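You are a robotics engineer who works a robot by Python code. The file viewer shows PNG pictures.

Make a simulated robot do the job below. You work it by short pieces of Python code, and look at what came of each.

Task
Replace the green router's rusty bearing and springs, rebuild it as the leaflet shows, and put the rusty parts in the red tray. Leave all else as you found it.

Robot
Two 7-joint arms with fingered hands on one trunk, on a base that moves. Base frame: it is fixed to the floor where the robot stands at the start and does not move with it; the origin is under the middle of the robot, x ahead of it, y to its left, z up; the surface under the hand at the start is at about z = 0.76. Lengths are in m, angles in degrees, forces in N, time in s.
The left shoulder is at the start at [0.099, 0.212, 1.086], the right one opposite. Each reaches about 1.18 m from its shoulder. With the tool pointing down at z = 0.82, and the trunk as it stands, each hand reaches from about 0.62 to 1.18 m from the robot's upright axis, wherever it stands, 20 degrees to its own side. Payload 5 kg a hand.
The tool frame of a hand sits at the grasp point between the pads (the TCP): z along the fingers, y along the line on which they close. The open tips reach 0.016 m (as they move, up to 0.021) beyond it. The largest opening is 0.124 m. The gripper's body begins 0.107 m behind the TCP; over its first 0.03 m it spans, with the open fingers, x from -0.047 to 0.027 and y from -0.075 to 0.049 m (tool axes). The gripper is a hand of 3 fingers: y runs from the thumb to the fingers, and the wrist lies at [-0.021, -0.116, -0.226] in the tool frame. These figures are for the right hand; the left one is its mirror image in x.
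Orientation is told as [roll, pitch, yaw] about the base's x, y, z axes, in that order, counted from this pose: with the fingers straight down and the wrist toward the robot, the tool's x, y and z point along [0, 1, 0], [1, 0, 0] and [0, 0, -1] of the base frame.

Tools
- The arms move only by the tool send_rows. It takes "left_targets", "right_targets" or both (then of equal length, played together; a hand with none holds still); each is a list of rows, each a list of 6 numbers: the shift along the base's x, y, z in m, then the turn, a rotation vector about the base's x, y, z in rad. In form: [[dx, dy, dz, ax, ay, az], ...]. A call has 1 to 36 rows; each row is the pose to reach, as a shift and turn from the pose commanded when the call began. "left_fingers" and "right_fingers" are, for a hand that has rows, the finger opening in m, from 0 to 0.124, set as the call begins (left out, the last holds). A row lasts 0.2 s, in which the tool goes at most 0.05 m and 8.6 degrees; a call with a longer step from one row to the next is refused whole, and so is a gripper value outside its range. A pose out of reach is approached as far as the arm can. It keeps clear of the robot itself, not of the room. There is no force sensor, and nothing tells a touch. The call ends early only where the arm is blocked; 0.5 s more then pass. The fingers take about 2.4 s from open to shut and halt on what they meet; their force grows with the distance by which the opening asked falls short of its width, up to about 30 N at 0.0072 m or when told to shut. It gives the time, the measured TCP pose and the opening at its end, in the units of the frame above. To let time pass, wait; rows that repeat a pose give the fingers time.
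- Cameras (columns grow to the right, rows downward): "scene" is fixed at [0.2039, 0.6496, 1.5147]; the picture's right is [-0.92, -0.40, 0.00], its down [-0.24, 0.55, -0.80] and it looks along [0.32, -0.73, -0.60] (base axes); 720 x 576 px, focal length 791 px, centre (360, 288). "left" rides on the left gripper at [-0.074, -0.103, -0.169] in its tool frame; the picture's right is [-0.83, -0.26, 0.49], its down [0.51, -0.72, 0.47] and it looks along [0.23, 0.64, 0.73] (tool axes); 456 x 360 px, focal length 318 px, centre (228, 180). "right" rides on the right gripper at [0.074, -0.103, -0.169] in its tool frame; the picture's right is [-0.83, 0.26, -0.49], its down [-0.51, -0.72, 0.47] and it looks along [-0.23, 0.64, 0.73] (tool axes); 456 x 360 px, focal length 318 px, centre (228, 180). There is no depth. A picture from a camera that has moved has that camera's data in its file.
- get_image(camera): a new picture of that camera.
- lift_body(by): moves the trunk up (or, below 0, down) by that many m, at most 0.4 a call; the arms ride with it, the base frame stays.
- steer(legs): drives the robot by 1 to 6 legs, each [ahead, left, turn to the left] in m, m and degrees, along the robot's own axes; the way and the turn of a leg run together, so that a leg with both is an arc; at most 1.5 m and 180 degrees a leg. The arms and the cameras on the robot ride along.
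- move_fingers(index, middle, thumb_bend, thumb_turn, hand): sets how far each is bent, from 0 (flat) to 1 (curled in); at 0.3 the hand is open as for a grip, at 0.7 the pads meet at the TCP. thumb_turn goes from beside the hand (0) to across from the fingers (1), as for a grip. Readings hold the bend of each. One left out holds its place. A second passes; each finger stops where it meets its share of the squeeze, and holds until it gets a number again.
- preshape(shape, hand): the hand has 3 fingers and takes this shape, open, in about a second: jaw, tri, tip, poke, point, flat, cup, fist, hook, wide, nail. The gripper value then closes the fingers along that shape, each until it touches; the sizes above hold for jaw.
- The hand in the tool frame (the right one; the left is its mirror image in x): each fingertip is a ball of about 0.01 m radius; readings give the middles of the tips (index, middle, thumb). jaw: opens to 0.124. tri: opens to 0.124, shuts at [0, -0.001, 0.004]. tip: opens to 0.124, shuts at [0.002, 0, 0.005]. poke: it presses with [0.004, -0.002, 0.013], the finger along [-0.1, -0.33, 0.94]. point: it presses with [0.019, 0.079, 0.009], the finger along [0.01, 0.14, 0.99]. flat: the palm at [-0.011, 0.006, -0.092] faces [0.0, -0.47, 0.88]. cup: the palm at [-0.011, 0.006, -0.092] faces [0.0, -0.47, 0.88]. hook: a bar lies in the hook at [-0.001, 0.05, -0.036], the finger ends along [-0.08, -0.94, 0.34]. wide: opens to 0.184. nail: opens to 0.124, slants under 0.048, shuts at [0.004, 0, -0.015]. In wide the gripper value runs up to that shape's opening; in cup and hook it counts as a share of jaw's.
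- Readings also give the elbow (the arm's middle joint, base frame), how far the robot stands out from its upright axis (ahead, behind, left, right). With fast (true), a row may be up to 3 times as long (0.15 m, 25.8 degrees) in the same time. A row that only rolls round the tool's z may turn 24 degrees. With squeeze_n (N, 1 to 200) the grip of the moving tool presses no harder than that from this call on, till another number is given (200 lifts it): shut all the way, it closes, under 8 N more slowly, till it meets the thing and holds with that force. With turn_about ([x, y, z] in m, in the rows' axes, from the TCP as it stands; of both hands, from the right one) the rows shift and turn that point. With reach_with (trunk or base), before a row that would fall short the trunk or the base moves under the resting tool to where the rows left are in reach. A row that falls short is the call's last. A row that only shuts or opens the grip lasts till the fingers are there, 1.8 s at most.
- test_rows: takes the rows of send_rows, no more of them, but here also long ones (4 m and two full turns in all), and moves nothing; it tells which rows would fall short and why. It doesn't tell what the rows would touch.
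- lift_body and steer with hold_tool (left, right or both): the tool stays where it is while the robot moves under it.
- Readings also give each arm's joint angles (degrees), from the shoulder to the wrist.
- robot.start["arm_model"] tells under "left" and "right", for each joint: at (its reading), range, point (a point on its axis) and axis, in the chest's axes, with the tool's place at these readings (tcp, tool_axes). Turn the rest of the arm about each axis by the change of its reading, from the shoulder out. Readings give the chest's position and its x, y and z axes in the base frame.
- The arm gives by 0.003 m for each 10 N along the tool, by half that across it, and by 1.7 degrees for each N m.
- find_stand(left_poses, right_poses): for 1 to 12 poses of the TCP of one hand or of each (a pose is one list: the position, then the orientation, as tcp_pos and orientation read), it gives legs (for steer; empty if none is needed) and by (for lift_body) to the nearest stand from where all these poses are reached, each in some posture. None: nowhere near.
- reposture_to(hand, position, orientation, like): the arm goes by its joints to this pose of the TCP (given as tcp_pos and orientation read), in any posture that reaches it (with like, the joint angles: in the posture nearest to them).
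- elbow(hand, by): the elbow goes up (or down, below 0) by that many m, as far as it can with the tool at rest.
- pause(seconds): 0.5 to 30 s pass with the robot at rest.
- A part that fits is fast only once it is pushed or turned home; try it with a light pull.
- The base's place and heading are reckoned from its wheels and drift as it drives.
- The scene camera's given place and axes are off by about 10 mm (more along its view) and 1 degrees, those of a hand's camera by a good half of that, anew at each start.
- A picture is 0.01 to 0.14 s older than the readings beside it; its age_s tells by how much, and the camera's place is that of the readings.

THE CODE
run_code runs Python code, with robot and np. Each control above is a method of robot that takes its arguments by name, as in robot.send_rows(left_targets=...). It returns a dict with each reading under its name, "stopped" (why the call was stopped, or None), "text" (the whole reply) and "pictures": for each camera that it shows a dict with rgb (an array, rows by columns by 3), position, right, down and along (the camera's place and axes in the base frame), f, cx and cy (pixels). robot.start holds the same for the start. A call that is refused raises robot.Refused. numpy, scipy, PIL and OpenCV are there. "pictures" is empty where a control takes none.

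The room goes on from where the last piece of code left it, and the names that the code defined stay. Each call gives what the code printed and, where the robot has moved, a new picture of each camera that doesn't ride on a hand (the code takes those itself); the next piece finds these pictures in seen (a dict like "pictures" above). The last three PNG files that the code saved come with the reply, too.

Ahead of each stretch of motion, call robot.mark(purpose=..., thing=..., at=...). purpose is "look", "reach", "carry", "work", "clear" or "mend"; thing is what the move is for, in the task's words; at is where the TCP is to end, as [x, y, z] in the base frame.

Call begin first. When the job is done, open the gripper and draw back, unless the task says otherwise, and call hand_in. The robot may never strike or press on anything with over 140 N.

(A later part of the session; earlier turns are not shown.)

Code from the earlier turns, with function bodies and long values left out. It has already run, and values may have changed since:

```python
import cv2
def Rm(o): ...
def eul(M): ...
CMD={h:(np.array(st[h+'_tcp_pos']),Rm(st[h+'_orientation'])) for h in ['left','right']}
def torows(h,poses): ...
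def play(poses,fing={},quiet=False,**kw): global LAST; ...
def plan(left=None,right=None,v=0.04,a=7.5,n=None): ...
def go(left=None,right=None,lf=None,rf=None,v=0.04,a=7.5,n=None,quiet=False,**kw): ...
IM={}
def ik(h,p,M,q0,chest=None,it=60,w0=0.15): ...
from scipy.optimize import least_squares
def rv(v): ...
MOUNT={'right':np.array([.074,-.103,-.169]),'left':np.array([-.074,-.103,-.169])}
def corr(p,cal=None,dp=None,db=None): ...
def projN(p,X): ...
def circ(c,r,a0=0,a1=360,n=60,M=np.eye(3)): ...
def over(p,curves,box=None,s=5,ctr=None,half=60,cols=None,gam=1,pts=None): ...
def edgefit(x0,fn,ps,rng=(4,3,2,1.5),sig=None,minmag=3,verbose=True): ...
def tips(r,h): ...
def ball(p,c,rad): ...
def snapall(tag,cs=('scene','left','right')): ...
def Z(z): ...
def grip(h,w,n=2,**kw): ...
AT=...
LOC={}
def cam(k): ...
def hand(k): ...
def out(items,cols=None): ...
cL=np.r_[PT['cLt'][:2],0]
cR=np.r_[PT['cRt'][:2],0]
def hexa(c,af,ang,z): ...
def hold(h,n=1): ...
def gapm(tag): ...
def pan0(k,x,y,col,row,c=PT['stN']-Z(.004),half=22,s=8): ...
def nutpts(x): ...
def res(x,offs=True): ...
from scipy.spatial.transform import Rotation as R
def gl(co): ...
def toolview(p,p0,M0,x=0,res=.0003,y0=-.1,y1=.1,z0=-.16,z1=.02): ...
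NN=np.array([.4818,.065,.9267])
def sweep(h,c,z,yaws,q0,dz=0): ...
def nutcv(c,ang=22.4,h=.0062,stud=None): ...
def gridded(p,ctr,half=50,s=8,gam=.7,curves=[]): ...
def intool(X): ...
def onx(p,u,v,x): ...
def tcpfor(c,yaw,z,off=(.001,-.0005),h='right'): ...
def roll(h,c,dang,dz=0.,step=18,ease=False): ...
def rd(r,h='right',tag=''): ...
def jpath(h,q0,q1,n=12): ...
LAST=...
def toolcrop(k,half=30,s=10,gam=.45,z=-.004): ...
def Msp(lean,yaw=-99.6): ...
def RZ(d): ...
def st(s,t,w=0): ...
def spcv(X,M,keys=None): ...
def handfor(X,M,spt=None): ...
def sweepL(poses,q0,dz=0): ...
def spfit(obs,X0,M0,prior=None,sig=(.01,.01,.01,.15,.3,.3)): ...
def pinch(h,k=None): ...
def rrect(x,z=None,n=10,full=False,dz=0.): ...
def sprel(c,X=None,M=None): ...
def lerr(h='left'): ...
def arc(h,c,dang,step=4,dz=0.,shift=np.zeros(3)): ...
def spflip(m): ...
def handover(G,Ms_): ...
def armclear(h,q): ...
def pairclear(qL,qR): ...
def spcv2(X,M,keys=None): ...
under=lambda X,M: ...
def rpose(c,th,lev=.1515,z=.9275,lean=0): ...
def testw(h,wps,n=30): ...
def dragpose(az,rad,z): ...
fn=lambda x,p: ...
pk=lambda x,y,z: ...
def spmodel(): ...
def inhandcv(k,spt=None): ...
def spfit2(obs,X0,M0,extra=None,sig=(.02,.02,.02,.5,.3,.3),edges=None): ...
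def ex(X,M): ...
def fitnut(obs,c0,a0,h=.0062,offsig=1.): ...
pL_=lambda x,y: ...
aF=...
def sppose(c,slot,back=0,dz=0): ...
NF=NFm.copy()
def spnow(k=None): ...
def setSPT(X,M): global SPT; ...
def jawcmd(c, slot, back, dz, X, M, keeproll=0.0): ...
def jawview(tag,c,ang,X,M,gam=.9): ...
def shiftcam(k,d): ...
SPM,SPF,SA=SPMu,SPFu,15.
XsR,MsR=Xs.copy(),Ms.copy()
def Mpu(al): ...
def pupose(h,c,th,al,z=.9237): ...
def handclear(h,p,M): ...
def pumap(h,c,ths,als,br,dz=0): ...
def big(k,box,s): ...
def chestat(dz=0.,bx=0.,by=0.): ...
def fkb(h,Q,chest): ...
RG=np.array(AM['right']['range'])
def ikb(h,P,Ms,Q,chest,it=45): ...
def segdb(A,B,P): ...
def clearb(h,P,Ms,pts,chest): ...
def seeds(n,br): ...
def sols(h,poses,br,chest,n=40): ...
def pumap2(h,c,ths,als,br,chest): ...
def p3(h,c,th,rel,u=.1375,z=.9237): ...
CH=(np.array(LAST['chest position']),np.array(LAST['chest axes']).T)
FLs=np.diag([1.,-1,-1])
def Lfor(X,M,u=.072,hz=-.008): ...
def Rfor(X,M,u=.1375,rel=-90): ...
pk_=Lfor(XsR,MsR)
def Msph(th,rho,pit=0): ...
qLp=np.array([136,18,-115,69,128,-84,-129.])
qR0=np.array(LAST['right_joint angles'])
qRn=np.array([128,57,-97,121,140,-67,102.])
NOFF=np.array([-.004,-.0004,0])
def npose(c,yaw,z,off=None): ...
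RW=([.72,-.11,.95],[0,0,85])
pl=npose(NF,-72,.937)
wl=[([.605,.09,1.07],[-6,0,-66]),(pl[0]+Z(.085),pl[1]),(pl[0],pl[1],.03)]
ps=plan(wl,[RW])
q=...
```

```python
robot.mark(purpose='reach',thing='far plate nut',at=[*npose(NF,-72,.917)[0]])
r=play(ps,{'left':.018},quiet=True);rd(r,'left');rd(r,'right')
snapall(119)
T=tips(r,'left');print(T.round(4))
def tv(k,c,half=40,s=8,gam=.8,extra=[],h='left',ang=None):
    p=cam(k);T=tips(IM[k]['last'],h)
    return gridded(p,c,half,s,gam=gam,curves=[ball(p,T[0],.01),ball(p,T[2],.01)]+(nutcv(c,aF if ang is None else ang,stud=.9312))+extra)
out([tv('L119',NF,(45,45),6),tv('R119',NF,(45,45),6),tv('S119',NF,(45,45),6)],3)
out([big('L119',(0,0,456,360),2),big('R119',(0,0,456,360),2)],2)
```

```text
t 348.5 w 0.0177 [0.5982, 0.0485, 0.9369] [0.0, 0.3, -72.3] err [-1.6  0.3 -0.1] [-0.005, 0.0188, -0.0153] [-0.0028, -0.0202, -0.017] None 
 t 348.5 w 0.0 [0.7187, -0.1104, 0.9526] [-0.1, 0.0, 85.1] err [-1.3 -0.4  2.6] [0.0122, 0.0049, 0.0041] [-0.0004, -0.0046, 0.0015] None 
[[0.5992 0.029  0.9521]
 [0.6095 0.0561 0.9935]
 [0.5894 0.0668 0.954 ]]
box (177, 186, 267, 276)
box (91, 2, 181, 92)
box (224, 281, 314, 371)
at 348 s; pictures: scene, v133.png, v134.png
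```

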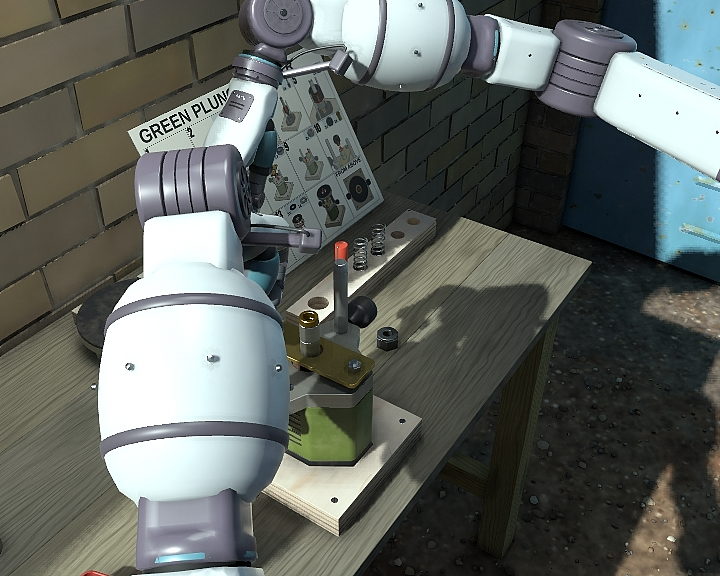

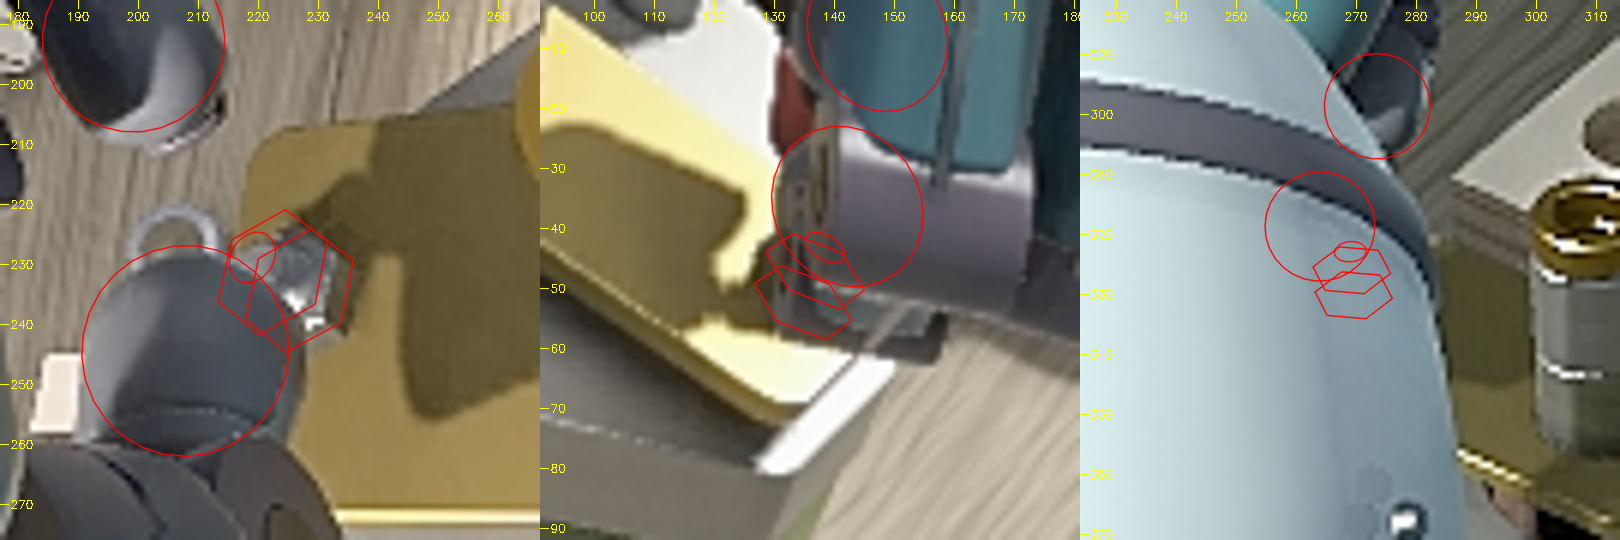

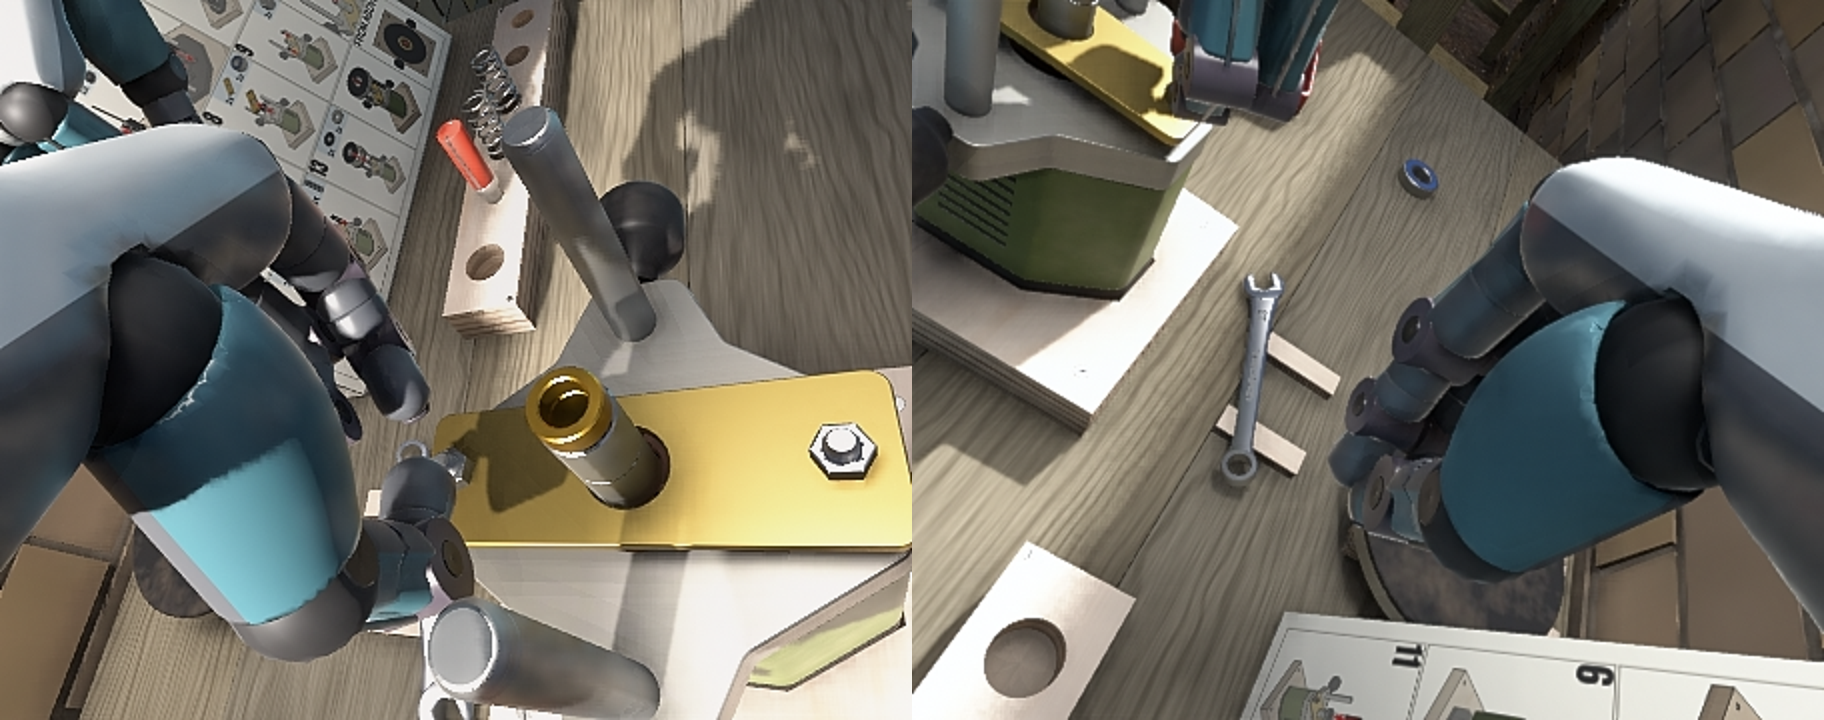

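```python
p=cam('L119')
COLT=np.array([.5388,.0573,.9671])
cvs=nutcv(NN,22.4,stud=.9312)+nutcv(NF,aF,stud=.9312)+[circ(COLT,.0105),circ(np.r_[cL[:2],1.005],.0078),circ(np.r_[cR[:2],1.005],.0078)]
out([gridded(p,NN,(28,28),10,curves=cvs),gridded(p,COLT,(28,28),10,curves=cvs),gridded(p,NF,(28,28),10,gam=.55,curves=cvs)],3)
print(hand('L119'),CMD['left'])
```

```text
box (389, 194, 445, 250)
box (252, 173, 308, 229)
box (194, 203, 250, 259)
(array([0.5984, 0.0502, 0.9352]), array([[ 0.9519,  0.3063, -0.0028],
       [ 0.3063, -0.9519,  0.0047],
       [-0.0012, -0.0054, -1.    ]])) (array([0.5998, 0.0482, 0.937 ]), array([[ 0.9511,  0.309 ,  0.    ],
       [ 0.309 , -0.9511,  0.    ],
       [ 0.    ,  0.    , -1.    ]]))
at 348 s; pictures: v135.png
```

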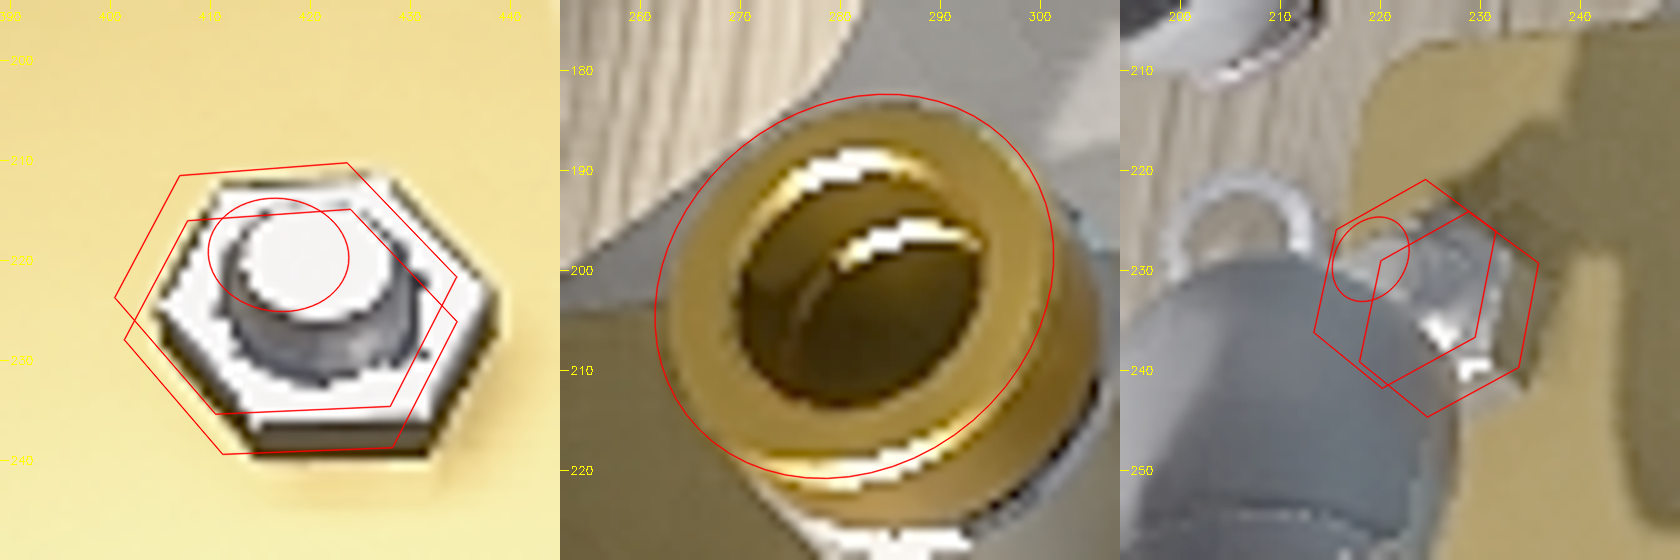

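```python
def seg(a,b,n=12): return np.linspace(a,b,n)
PC=(NN+NF)/2;PC[2]=.9207;PY=np.degrees(np.arctan2(*(NF-NN)[1::-1]));print(PC,PY,np.linalg.norm((NF-NN)[:2]))
def platecv(c=None,yaw=None,L=.141,W=.0475,r=.006):
    c=PC if c is None else c;Q=RZ(PY if yaw is None else yaw);P=[]
    for sx,sy,a0 in((1,1,0),(-1,1,90),(-1,-1,180),(1,-1,270)):
        for a in np.radians(np.linspace(a0,a0+90,6)): P.append([sx*(L/2-r)+r*np.cos(a),sy*(W/2-r)+r*np.sin(a),0])
    P.append(P[0]);return c+np.array(P)@Q.T
cv2_=cvs+[platecv(),circ(PC,.0127)]
out([over(p,cv2_,box=(190,40,456,345),s=5,gam=.7)])
```

```text
[0.5388 0.0562 0.9207] -8.794200701064357 0.11540093801708338
at 348 s; pictures: v136.png
```

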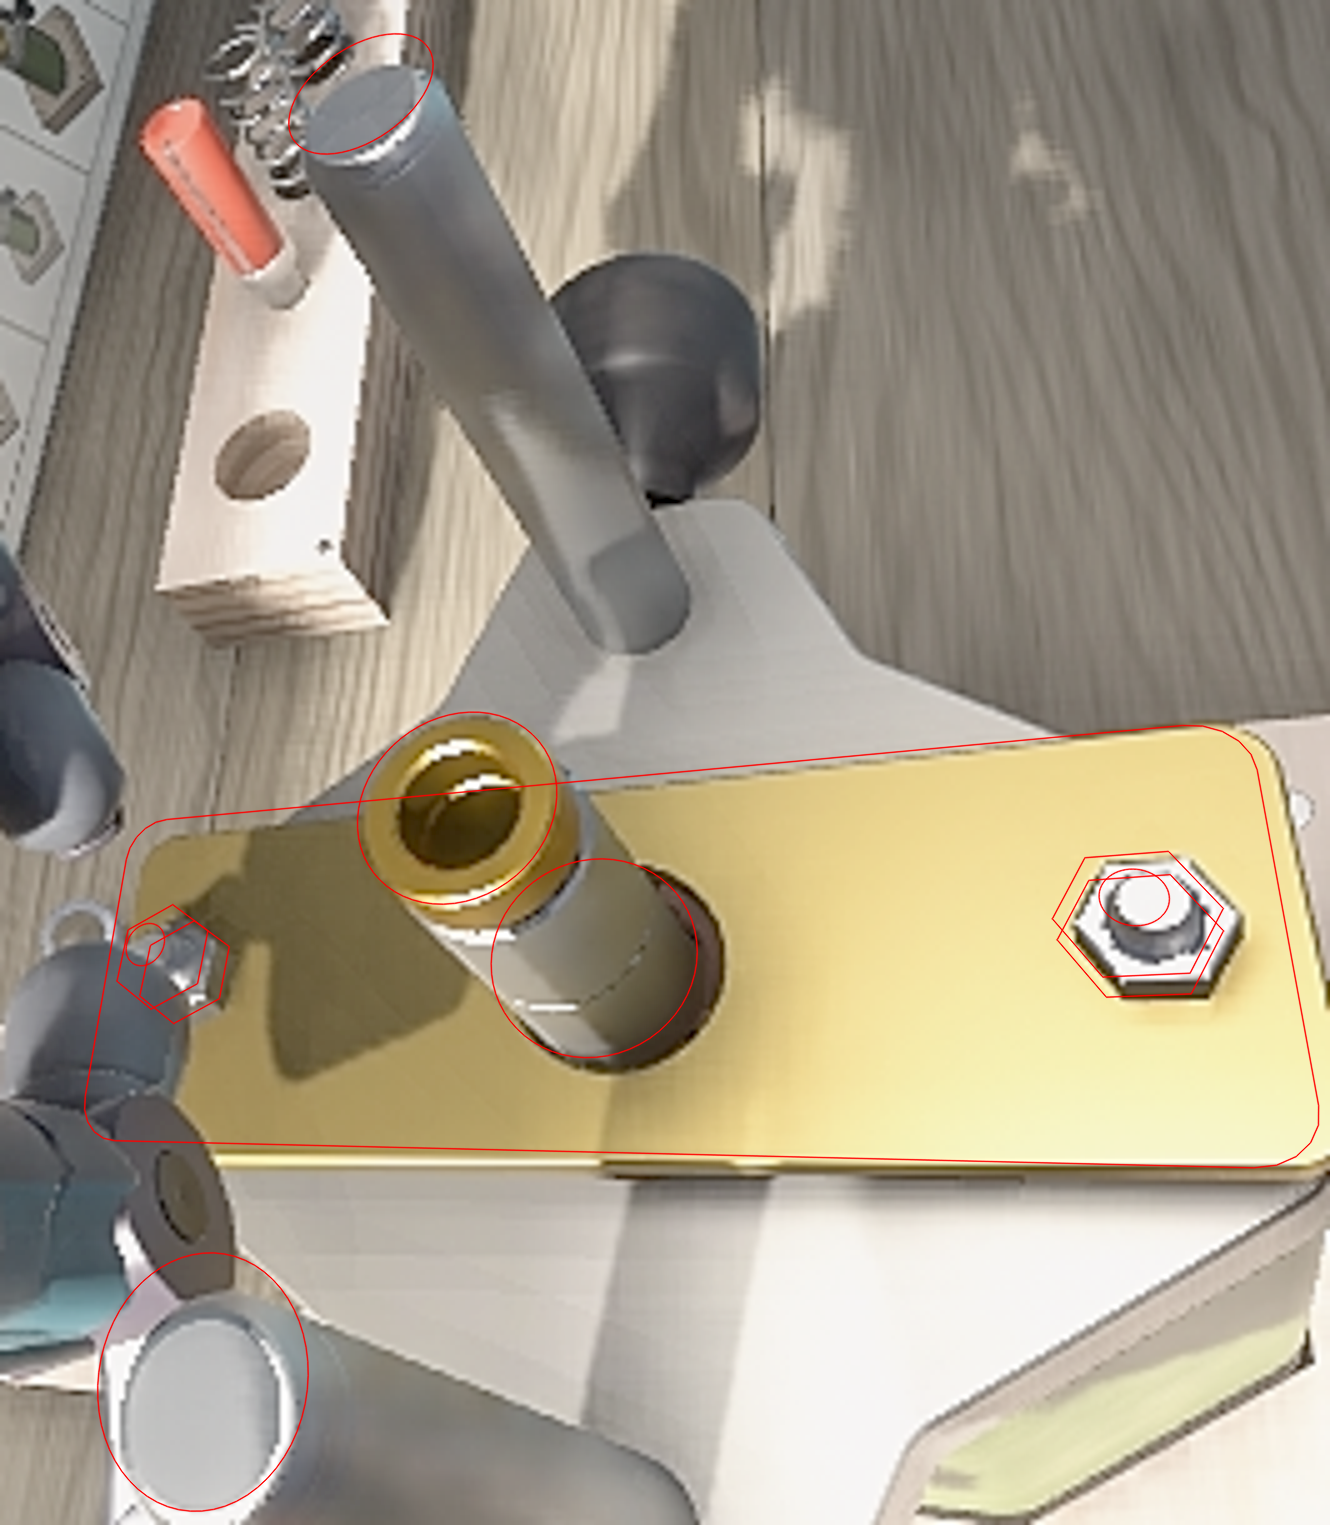

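```python
def camfit(k,curves,rng=(5,3,2,1.5),sig=(.003,.003,.003,.004,.004,.004),minmag=3):
    p0=corr(IM[k]);piv=p0['position']+p0['along']*.2
    def fn(x,p):
        Q=rv(x[3:]);return [(c-piv-x[:3])@Q+piv for c in curves]
    x=edgefit(np.zeros(6),fn,[p0],rng=rng,sig=np.array(sig)/3,minmag=minmag)
    LOC[k]=corr(IM[k],dp=x);return x
def hexsegs(c,ang,z,af=.013,ks=range(6)):
    H=hexa(c,af,ang,z);return [seg(H[i]*.8+H[i+1]*.2,H[i]*.2+H[i+1]*.8,5) for i in ks]
def P2(u,v): return PC+RZ(PY)@[u,v,0]
cur=[seg(P2(-.06,-.02375),P2(-.035,-.02375)),seg(P2(-.025,-.02375),P2(0,-.02375)),seg(P2(.04,-.02375),P2(.063,-.02375)),seg(P2(-.06,.02375),P2(.045,.02375),25),seg(P2(-.0705,-.017),P2(-.0705,.005)),seg(P2(.0705,-.017),P2(.0705,-.008),6)]+hexsegs(NN,22.4,NN[2])
x=camfit('L119',cur);p=cam('L119');hp_=hand('L119');print(hp_[0].round(4),eul(hp_[1]),'vs cmd',((hp_[0]-CMD['left'][0])*1e3).round(1))
out([over(p,cv2_,box=(190,160,456,290),s=6,gam=.7)])
```

```text
fit [ 0.0013 -0.0018  0.0016  0.0006 -0.0008 -0.0177] [(104, np.float64(0.46))]
[0.6001 0.048  0.9368] [ -0.0158   0.3246 -73.1765] vs cmd [ 0.3 -0.2 -0.2]
at 348 s; pictures: v137.png
```

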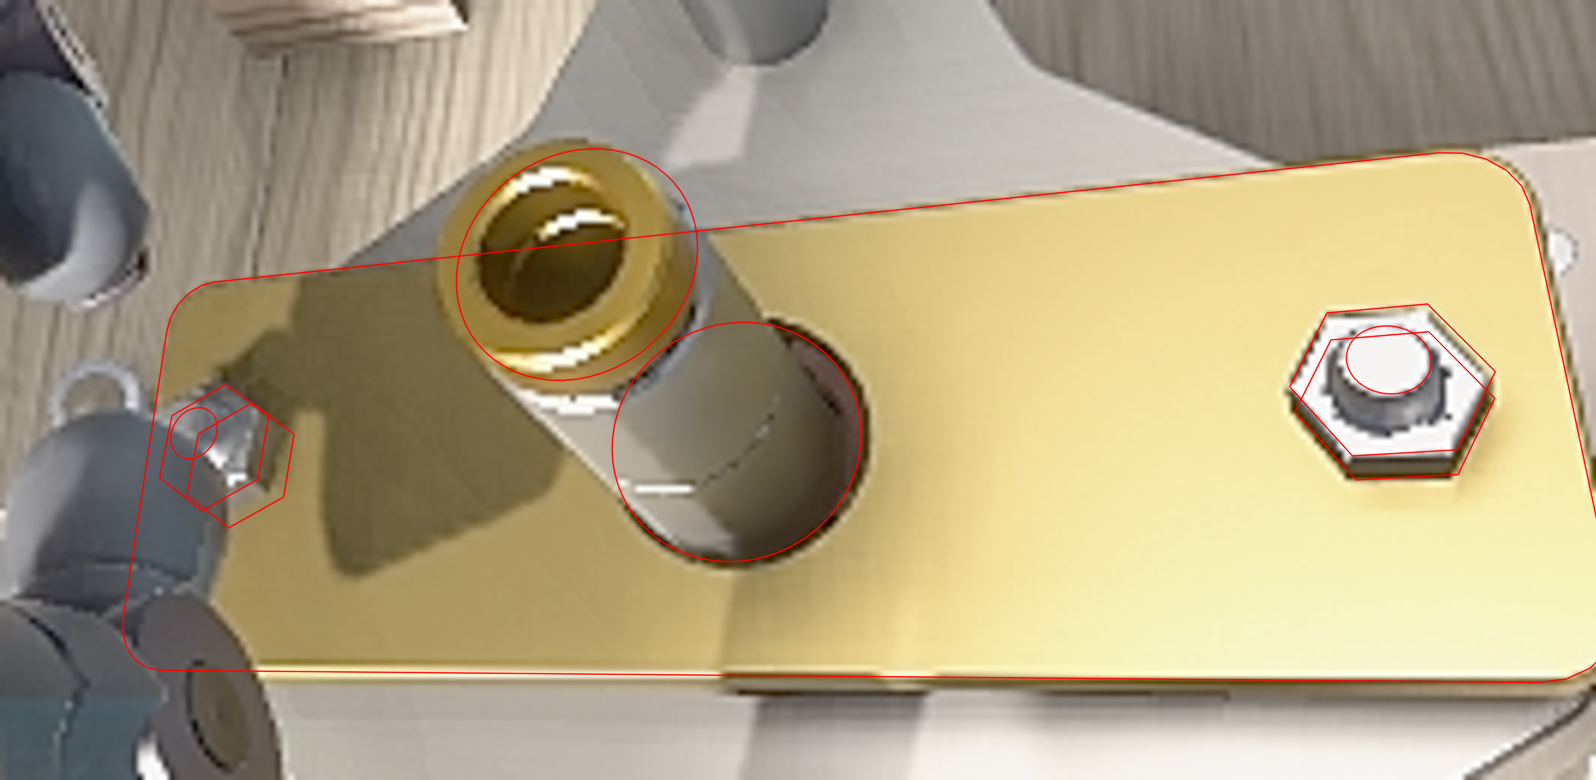

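```python
def zoom(k,box,s=20,lo=None,hi=None,curves=[],p=None):
    p=dict(cam(k) if p is None else p);a=IM[k]['rgb'].astype(float);c=a[box[1]:box[3],box[0]:box[2]]
    lo=np.percentile(c,1) if lo is None else lo;hi=np.percentile(c,98) if hi is None else hi
    p['rgb']=np.clip((a-lo)/(hi-lo)*255,0,255).astype('u1');im=over(p,curves,box=box,s=s,gam=.9)
    for x in range((box[0]//5+1)*5,box[2],5):
        cv2.line(im,((x-box[0])*s,0),((x-box[0])*s,8),(255,255,0),1);cv2.putText(im,str(x),((x-box[0])*s-12,20),0,.38,(255,255,0))
    for y in range((box[1]//5+1)*5,box[3],5):
        cv2.line(im,(0,(y-box[1])*s),(8,(y-box[1])*s),(255,255,0),1);cv2.putText(im,str(y),(10,(y-box[1])*s+4),0,.38,(255,255,0))
    return im
out([zoom('L119',(208,214,244,250),22),zoom('L119',(208,214,244,250),22,curves=nutcv(NF,aF,stud=.9312))],2)
```

```text
at 348 s; pictures: v138.png
```

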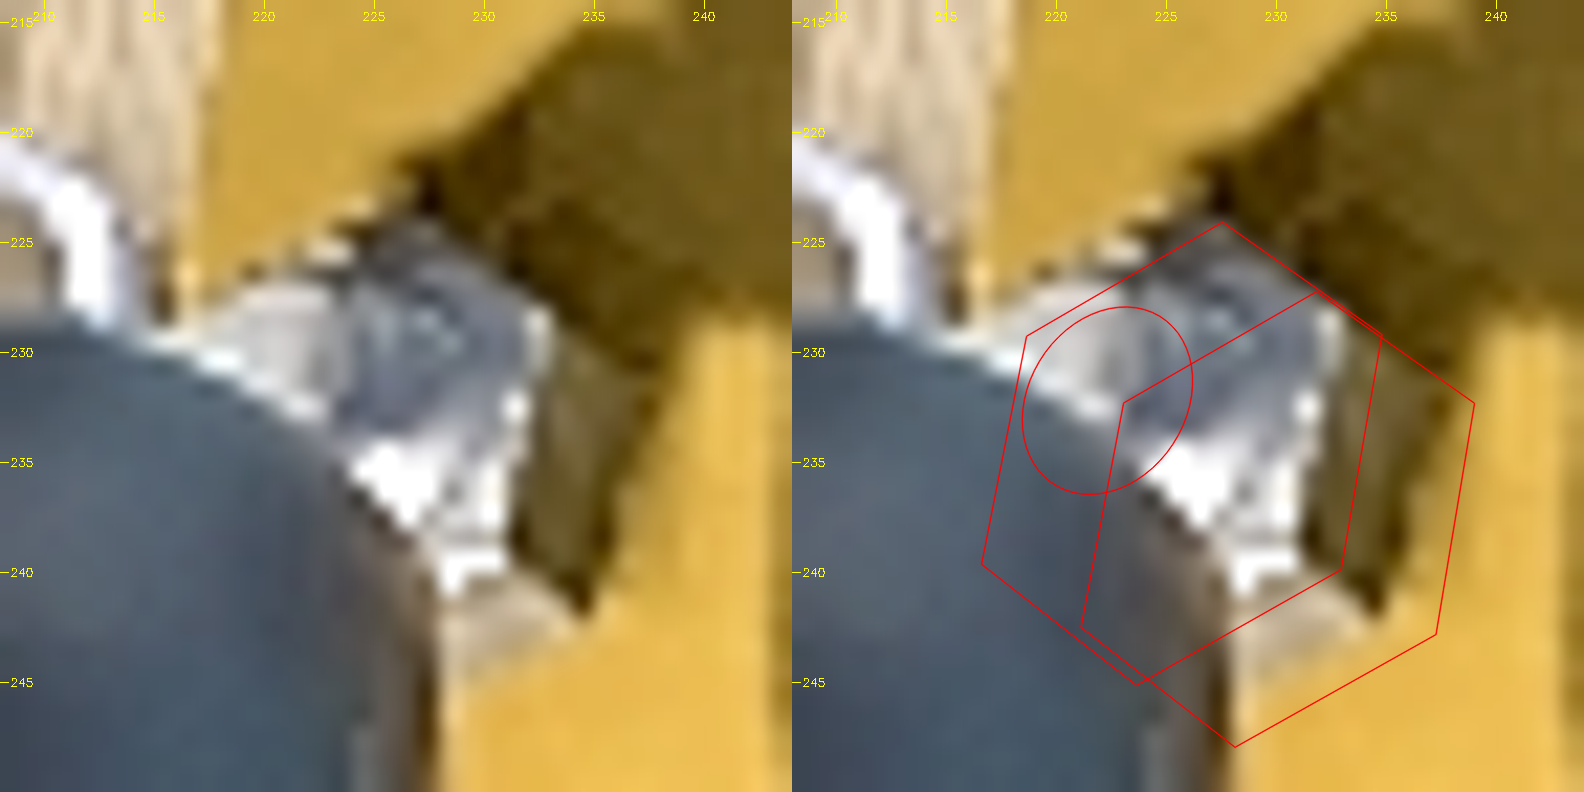

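```python
cF=NF+[.0007,-.0001,0]
r=go(left=[(*npose(cF,-72,.9175),.012)],quiet=True);rd(r,'left')
snapall(120,('left','right'))
x=camfit('L120',cur);hp_=hand('L120');print(hp_[0].round(4),eul(hp_[1]),'vs cmd',((hp_[0]-CMD['left'][0])*1e3).round(1))
p=cam('L120');out([over(p,cv2_,box=(170,160,456,290),s=6,gam=.7)]);out([tv('R120',NF,(45,45),8)])
```

```text
t 349.3 w 0.0177 [0.5995, 0.0495, 0.9193] [-0.1, 0.3, -72.1] err [-1.   1.4  1.8] [-0.005, 0.0188, -0.0153] [-0.0028, -0.0202, -0.017] None 
fit [ 0.0014 -0.0024  0.003   0.083   0.0005 -0.0246] [(91, np.float64(0.28))]
[0.6001 0.0504 0.9238] [  1.42     4.764  -73.4668] vs cmd [-0.4  2.2  6.3]
box (91, 1, 181, 91)
at 349 s; pictures: scene, v139.png, v140.png
```

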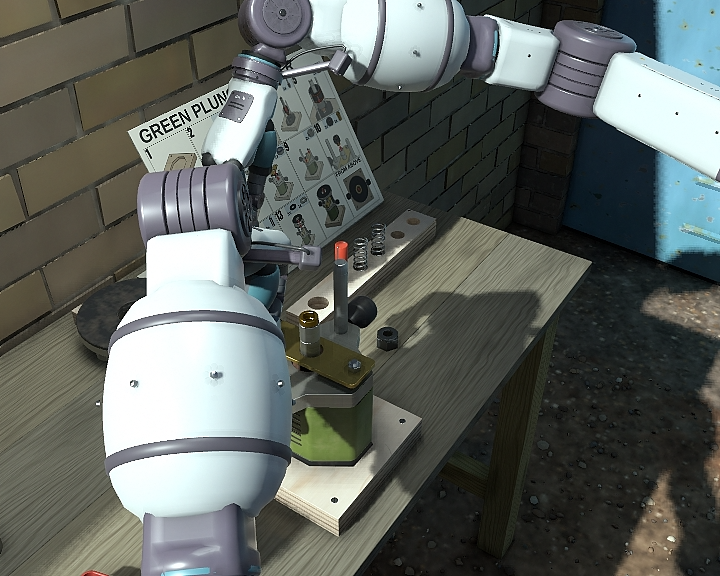

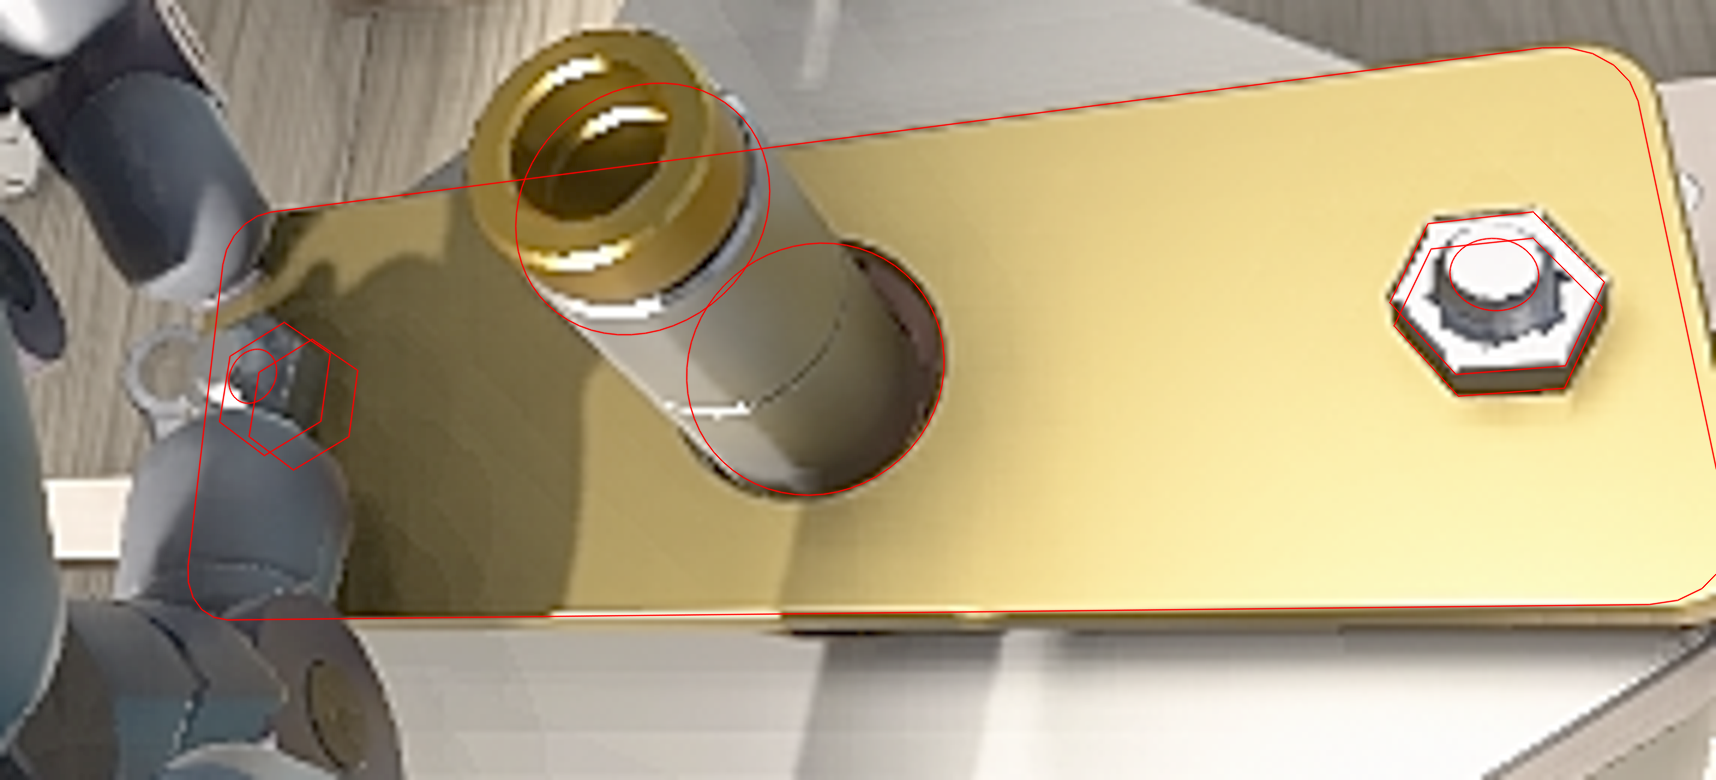

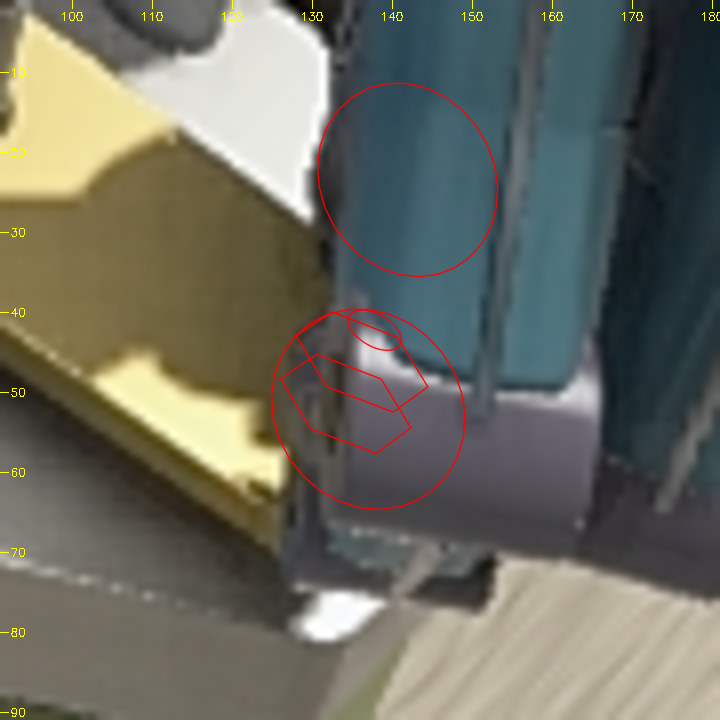

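```python
def camcmd(k,d=np.zeros(3)):
    p=dict(IM[k]);h=p['cam'];pp,M=p['cmd'];A=M@AT[h];p.update(position=pp+d+M@MOUNT[h],right=A[:,0],down=A[:,1],along=A[:,2]);return corr(p)
for k in('L119','L120'):
    LOC[k]=camcmd(k);print(k,hand(k)[0]-IM[k]['cmd'][0])
out([zoom('L120',(190,190,245,245),10,curves=cv2_),zoom('L120',(392,182,447,237),10,curves=cv2_),zoom('L120',(240,155,295,210),10,curves=cv2_),zoom('L119',(195,200,250,255),10,curves=cv2_),zoom('L119',(392,195,447,250),10,curves=cv2_),zoom('L119',(252,173,307,228),10,curves=cv2_)],3)
```

```text
L119 [ 0. -0.  0.]
L120 [ 0. -0.  0.]
at 349 s; pictures: v141.png
```

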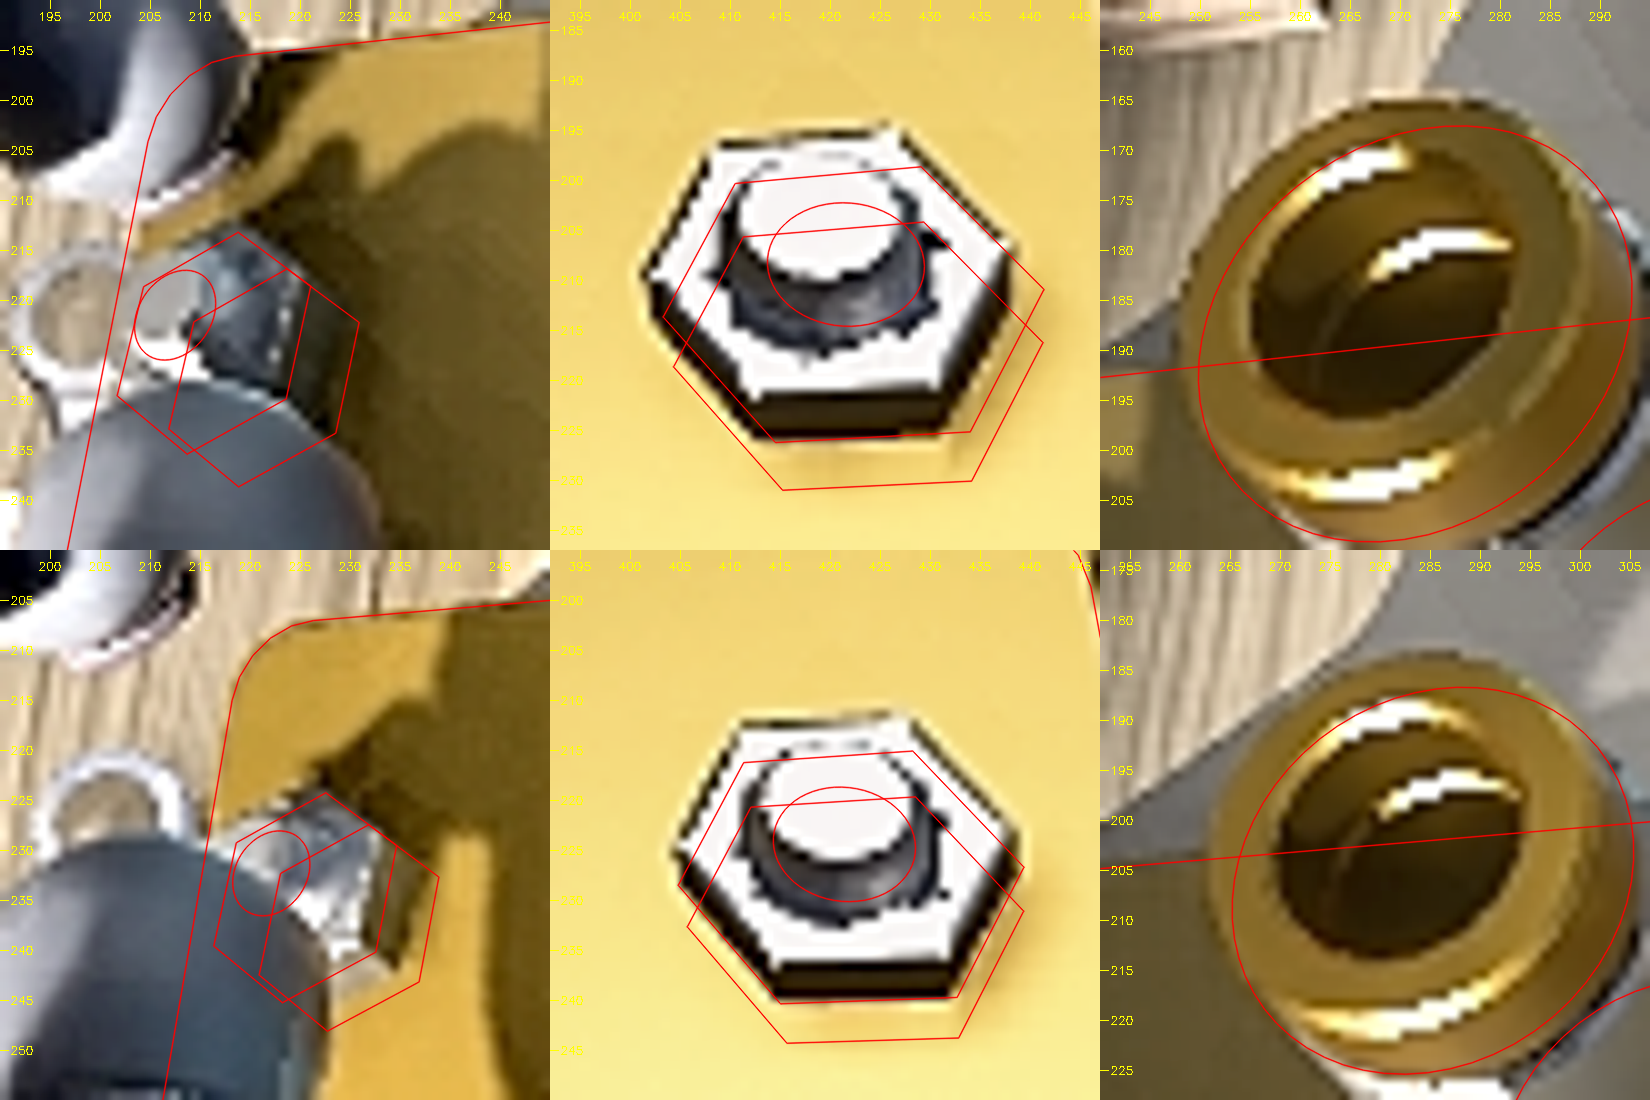

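```python
def offs(k,obs,sy=.004):
    p0=camcmd(k);piv=IM[k]['cmd'][0]
    def pc(x):
        Q=rv(x[3:]);q=dict(p0);q.update(position=piv+Q@(p0['position']-piv)+x[:3],right=Q@p0['right'],down=Q@p0['down'],along=Q@p0['along']);return q
    f=lambda x:np.r_[np.concatenate([(projN(pc(x),X)-projN(p0,X)-d)/.5 for X,d in obs]),x[:3]/.003,x[3:]/sy]
    s=least_squares(f,np.zeros(6),x_scale=1e-3);print(k,'hand offset mm',(s.x[:3]*1e3).round(1),np.degrees(s.x[3:]).round(2),'res',s.fun[:-6].round(1));LOC[k]=pc(s.x);return s.x
offs('L120',[(NF,[-2,-1.3]),(NN,[-2.4,-4.3]),(COLT,[-2.3,-3.2])])
offs('L119',[(NF,[-1.9,-.9]),(NN,[-.5,-3.8]),(COLT,[-2.8,-3.2])])
```

```text
L120 hand offset mm [-0.6  0.8 -1.3] [ 0.   -0.05 -0.33] res [ 0.4 -0.9  0.1  0.8 -0.4 -0.1]
L119 hand offset mm [-0.1  0.1 -2.7] [-0.06 -0.22 -0.28] res [-0.4 -1.1 -0.2  0.7  0.5  0.2]
at 349 s; pictures: none, as the robot has not moved
```

```python
robot.mark(purpose='work',thing='far plate nut',at=[*npose(cF,-38,.9175)[0]])
r=grip('left',0.,n=1,squeeze_n=15)
def nspin(c,y0,y1,z0,z1,step=20):
    n=max(1,int(np.ceil(abs(y1-y0)/step)));return [npose(c,y0+(y1-y0)*i/n,z0+(z1-z0)*i/n) for i in range(1,n+1)]
r=play({'left':nspin(cF,-72,-38,.9175,.9176,12)},quiet=True);rd(r,'left')
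snapall(121,('left','right'));LOC['L121']=camcmd('L121')
out([zoom('L121',(185,190,245,250),12,curves=nutcv(NF,aF+34,stud=.9312)),zoom('L121',(185,190,245,250),12),tv('R121',NF,(30,30),9,ang=aF+34)],3)
```

```text
left t 350.8 w 0.006 tips [[-0.0064, 0.0135, -0.0145], [0.0127, -0.0046, -0.0625], [-0.0024, -0.013, -0.0171]] err [-1.9  0.8  2.2] [-0.1, 0.3, -72.1] None
 t 352.0 w 0.0056 [0.5988, 0.0525, 0.9178] [0.0, 0.0, -37.9] err [-0.5  2.3  0.2] [-0.0043, 0.0141, -0.0141] [-0.0033, -0.0125, -0.0172] None 
box (106, 15, 166, 75)
at 352 s; pictures: scene
```

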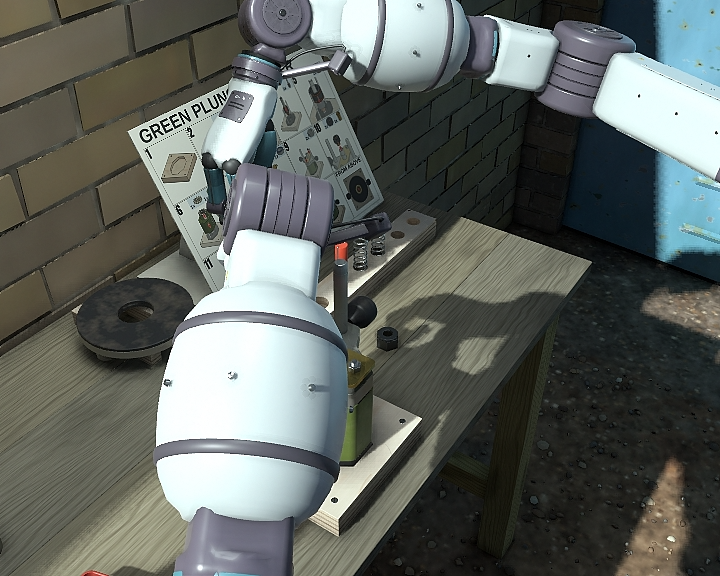

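View /workdir/runs/start0/v142.png

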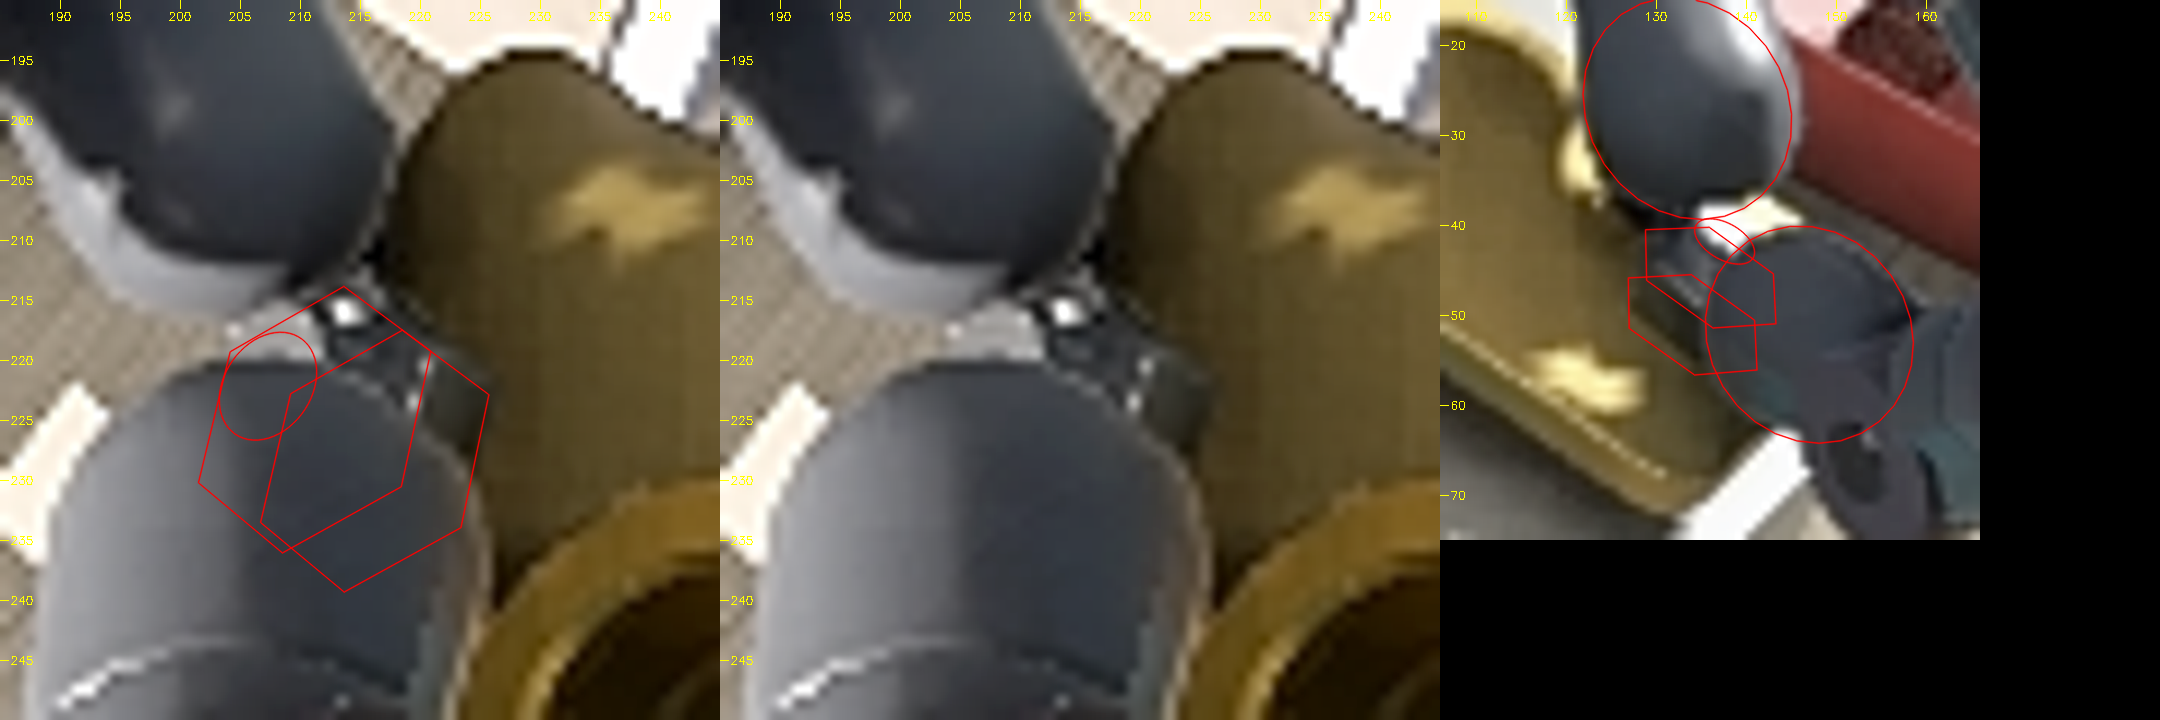

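```python
def nstroke(c,y0,y1,z0,z1,wo=.018,sq=15,step=20,back=20):
    h='left';ycur=eul(CMD[h][1])[2]
    r=play({h:hold(h)+nspin(c,ycur,y0,CMD[h][0][2],z0,back)},{h:wo},quiet=True)
    if r['stopped'] or r.get('out of reach'): print(r['text']);return None
    r=play({h:hold(h)+nspin(c,y0,y1,z0,z1,step)},{h:0.},quiet=True,squeeze_n=sq);rd(r,h)
    if r['stopped'] or r.get('out of reach'): return None
    return r
ps_=nspin(cF,-38,-158,.9176,.9176);print(robot.test_rows(left_targets=torows('left',ps_))['text'].split('fingertips at')[0][:300])
cF=NF+[.0008,-.0006,0];zN=.9178;turnF=25.6+34
for i in range(2):
    r=nstroke(cF,-158,-38,zN,zN+.0004)
    if r is None: break
    zN+=.0004;turnF+=120
snapall(122,('left','right'));LOC['L122']=camcmd('L122')
out([zoom('L122',(185,190,245,250),11),tv('R122',NF,(30,30),11,ang=aF+34)],2)
```

```text
every row is in reach
left 
 t 357.5 w 0.0046 [0.6001, 0.0513, 0.9213] [-0.2, -0.4, -37.8] err [0.7 1.6 3.1] [-0.0066, 0.0129, -0.0145] [-0.0032, -0.0143, -0.0172] None 
 t 363.1 w 0.0036 [0.5983, 0.0503, 0.9213] [0.0, -0.1, -37.9] err [-1.1  0.6  2.7] [-0.0058, 0.0116, -0.0128] [-0.0027, -0.0153, -0.0165] None 
box (106, 16, 166, 76)
at 363 s; pictures: scene, v143.png
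```

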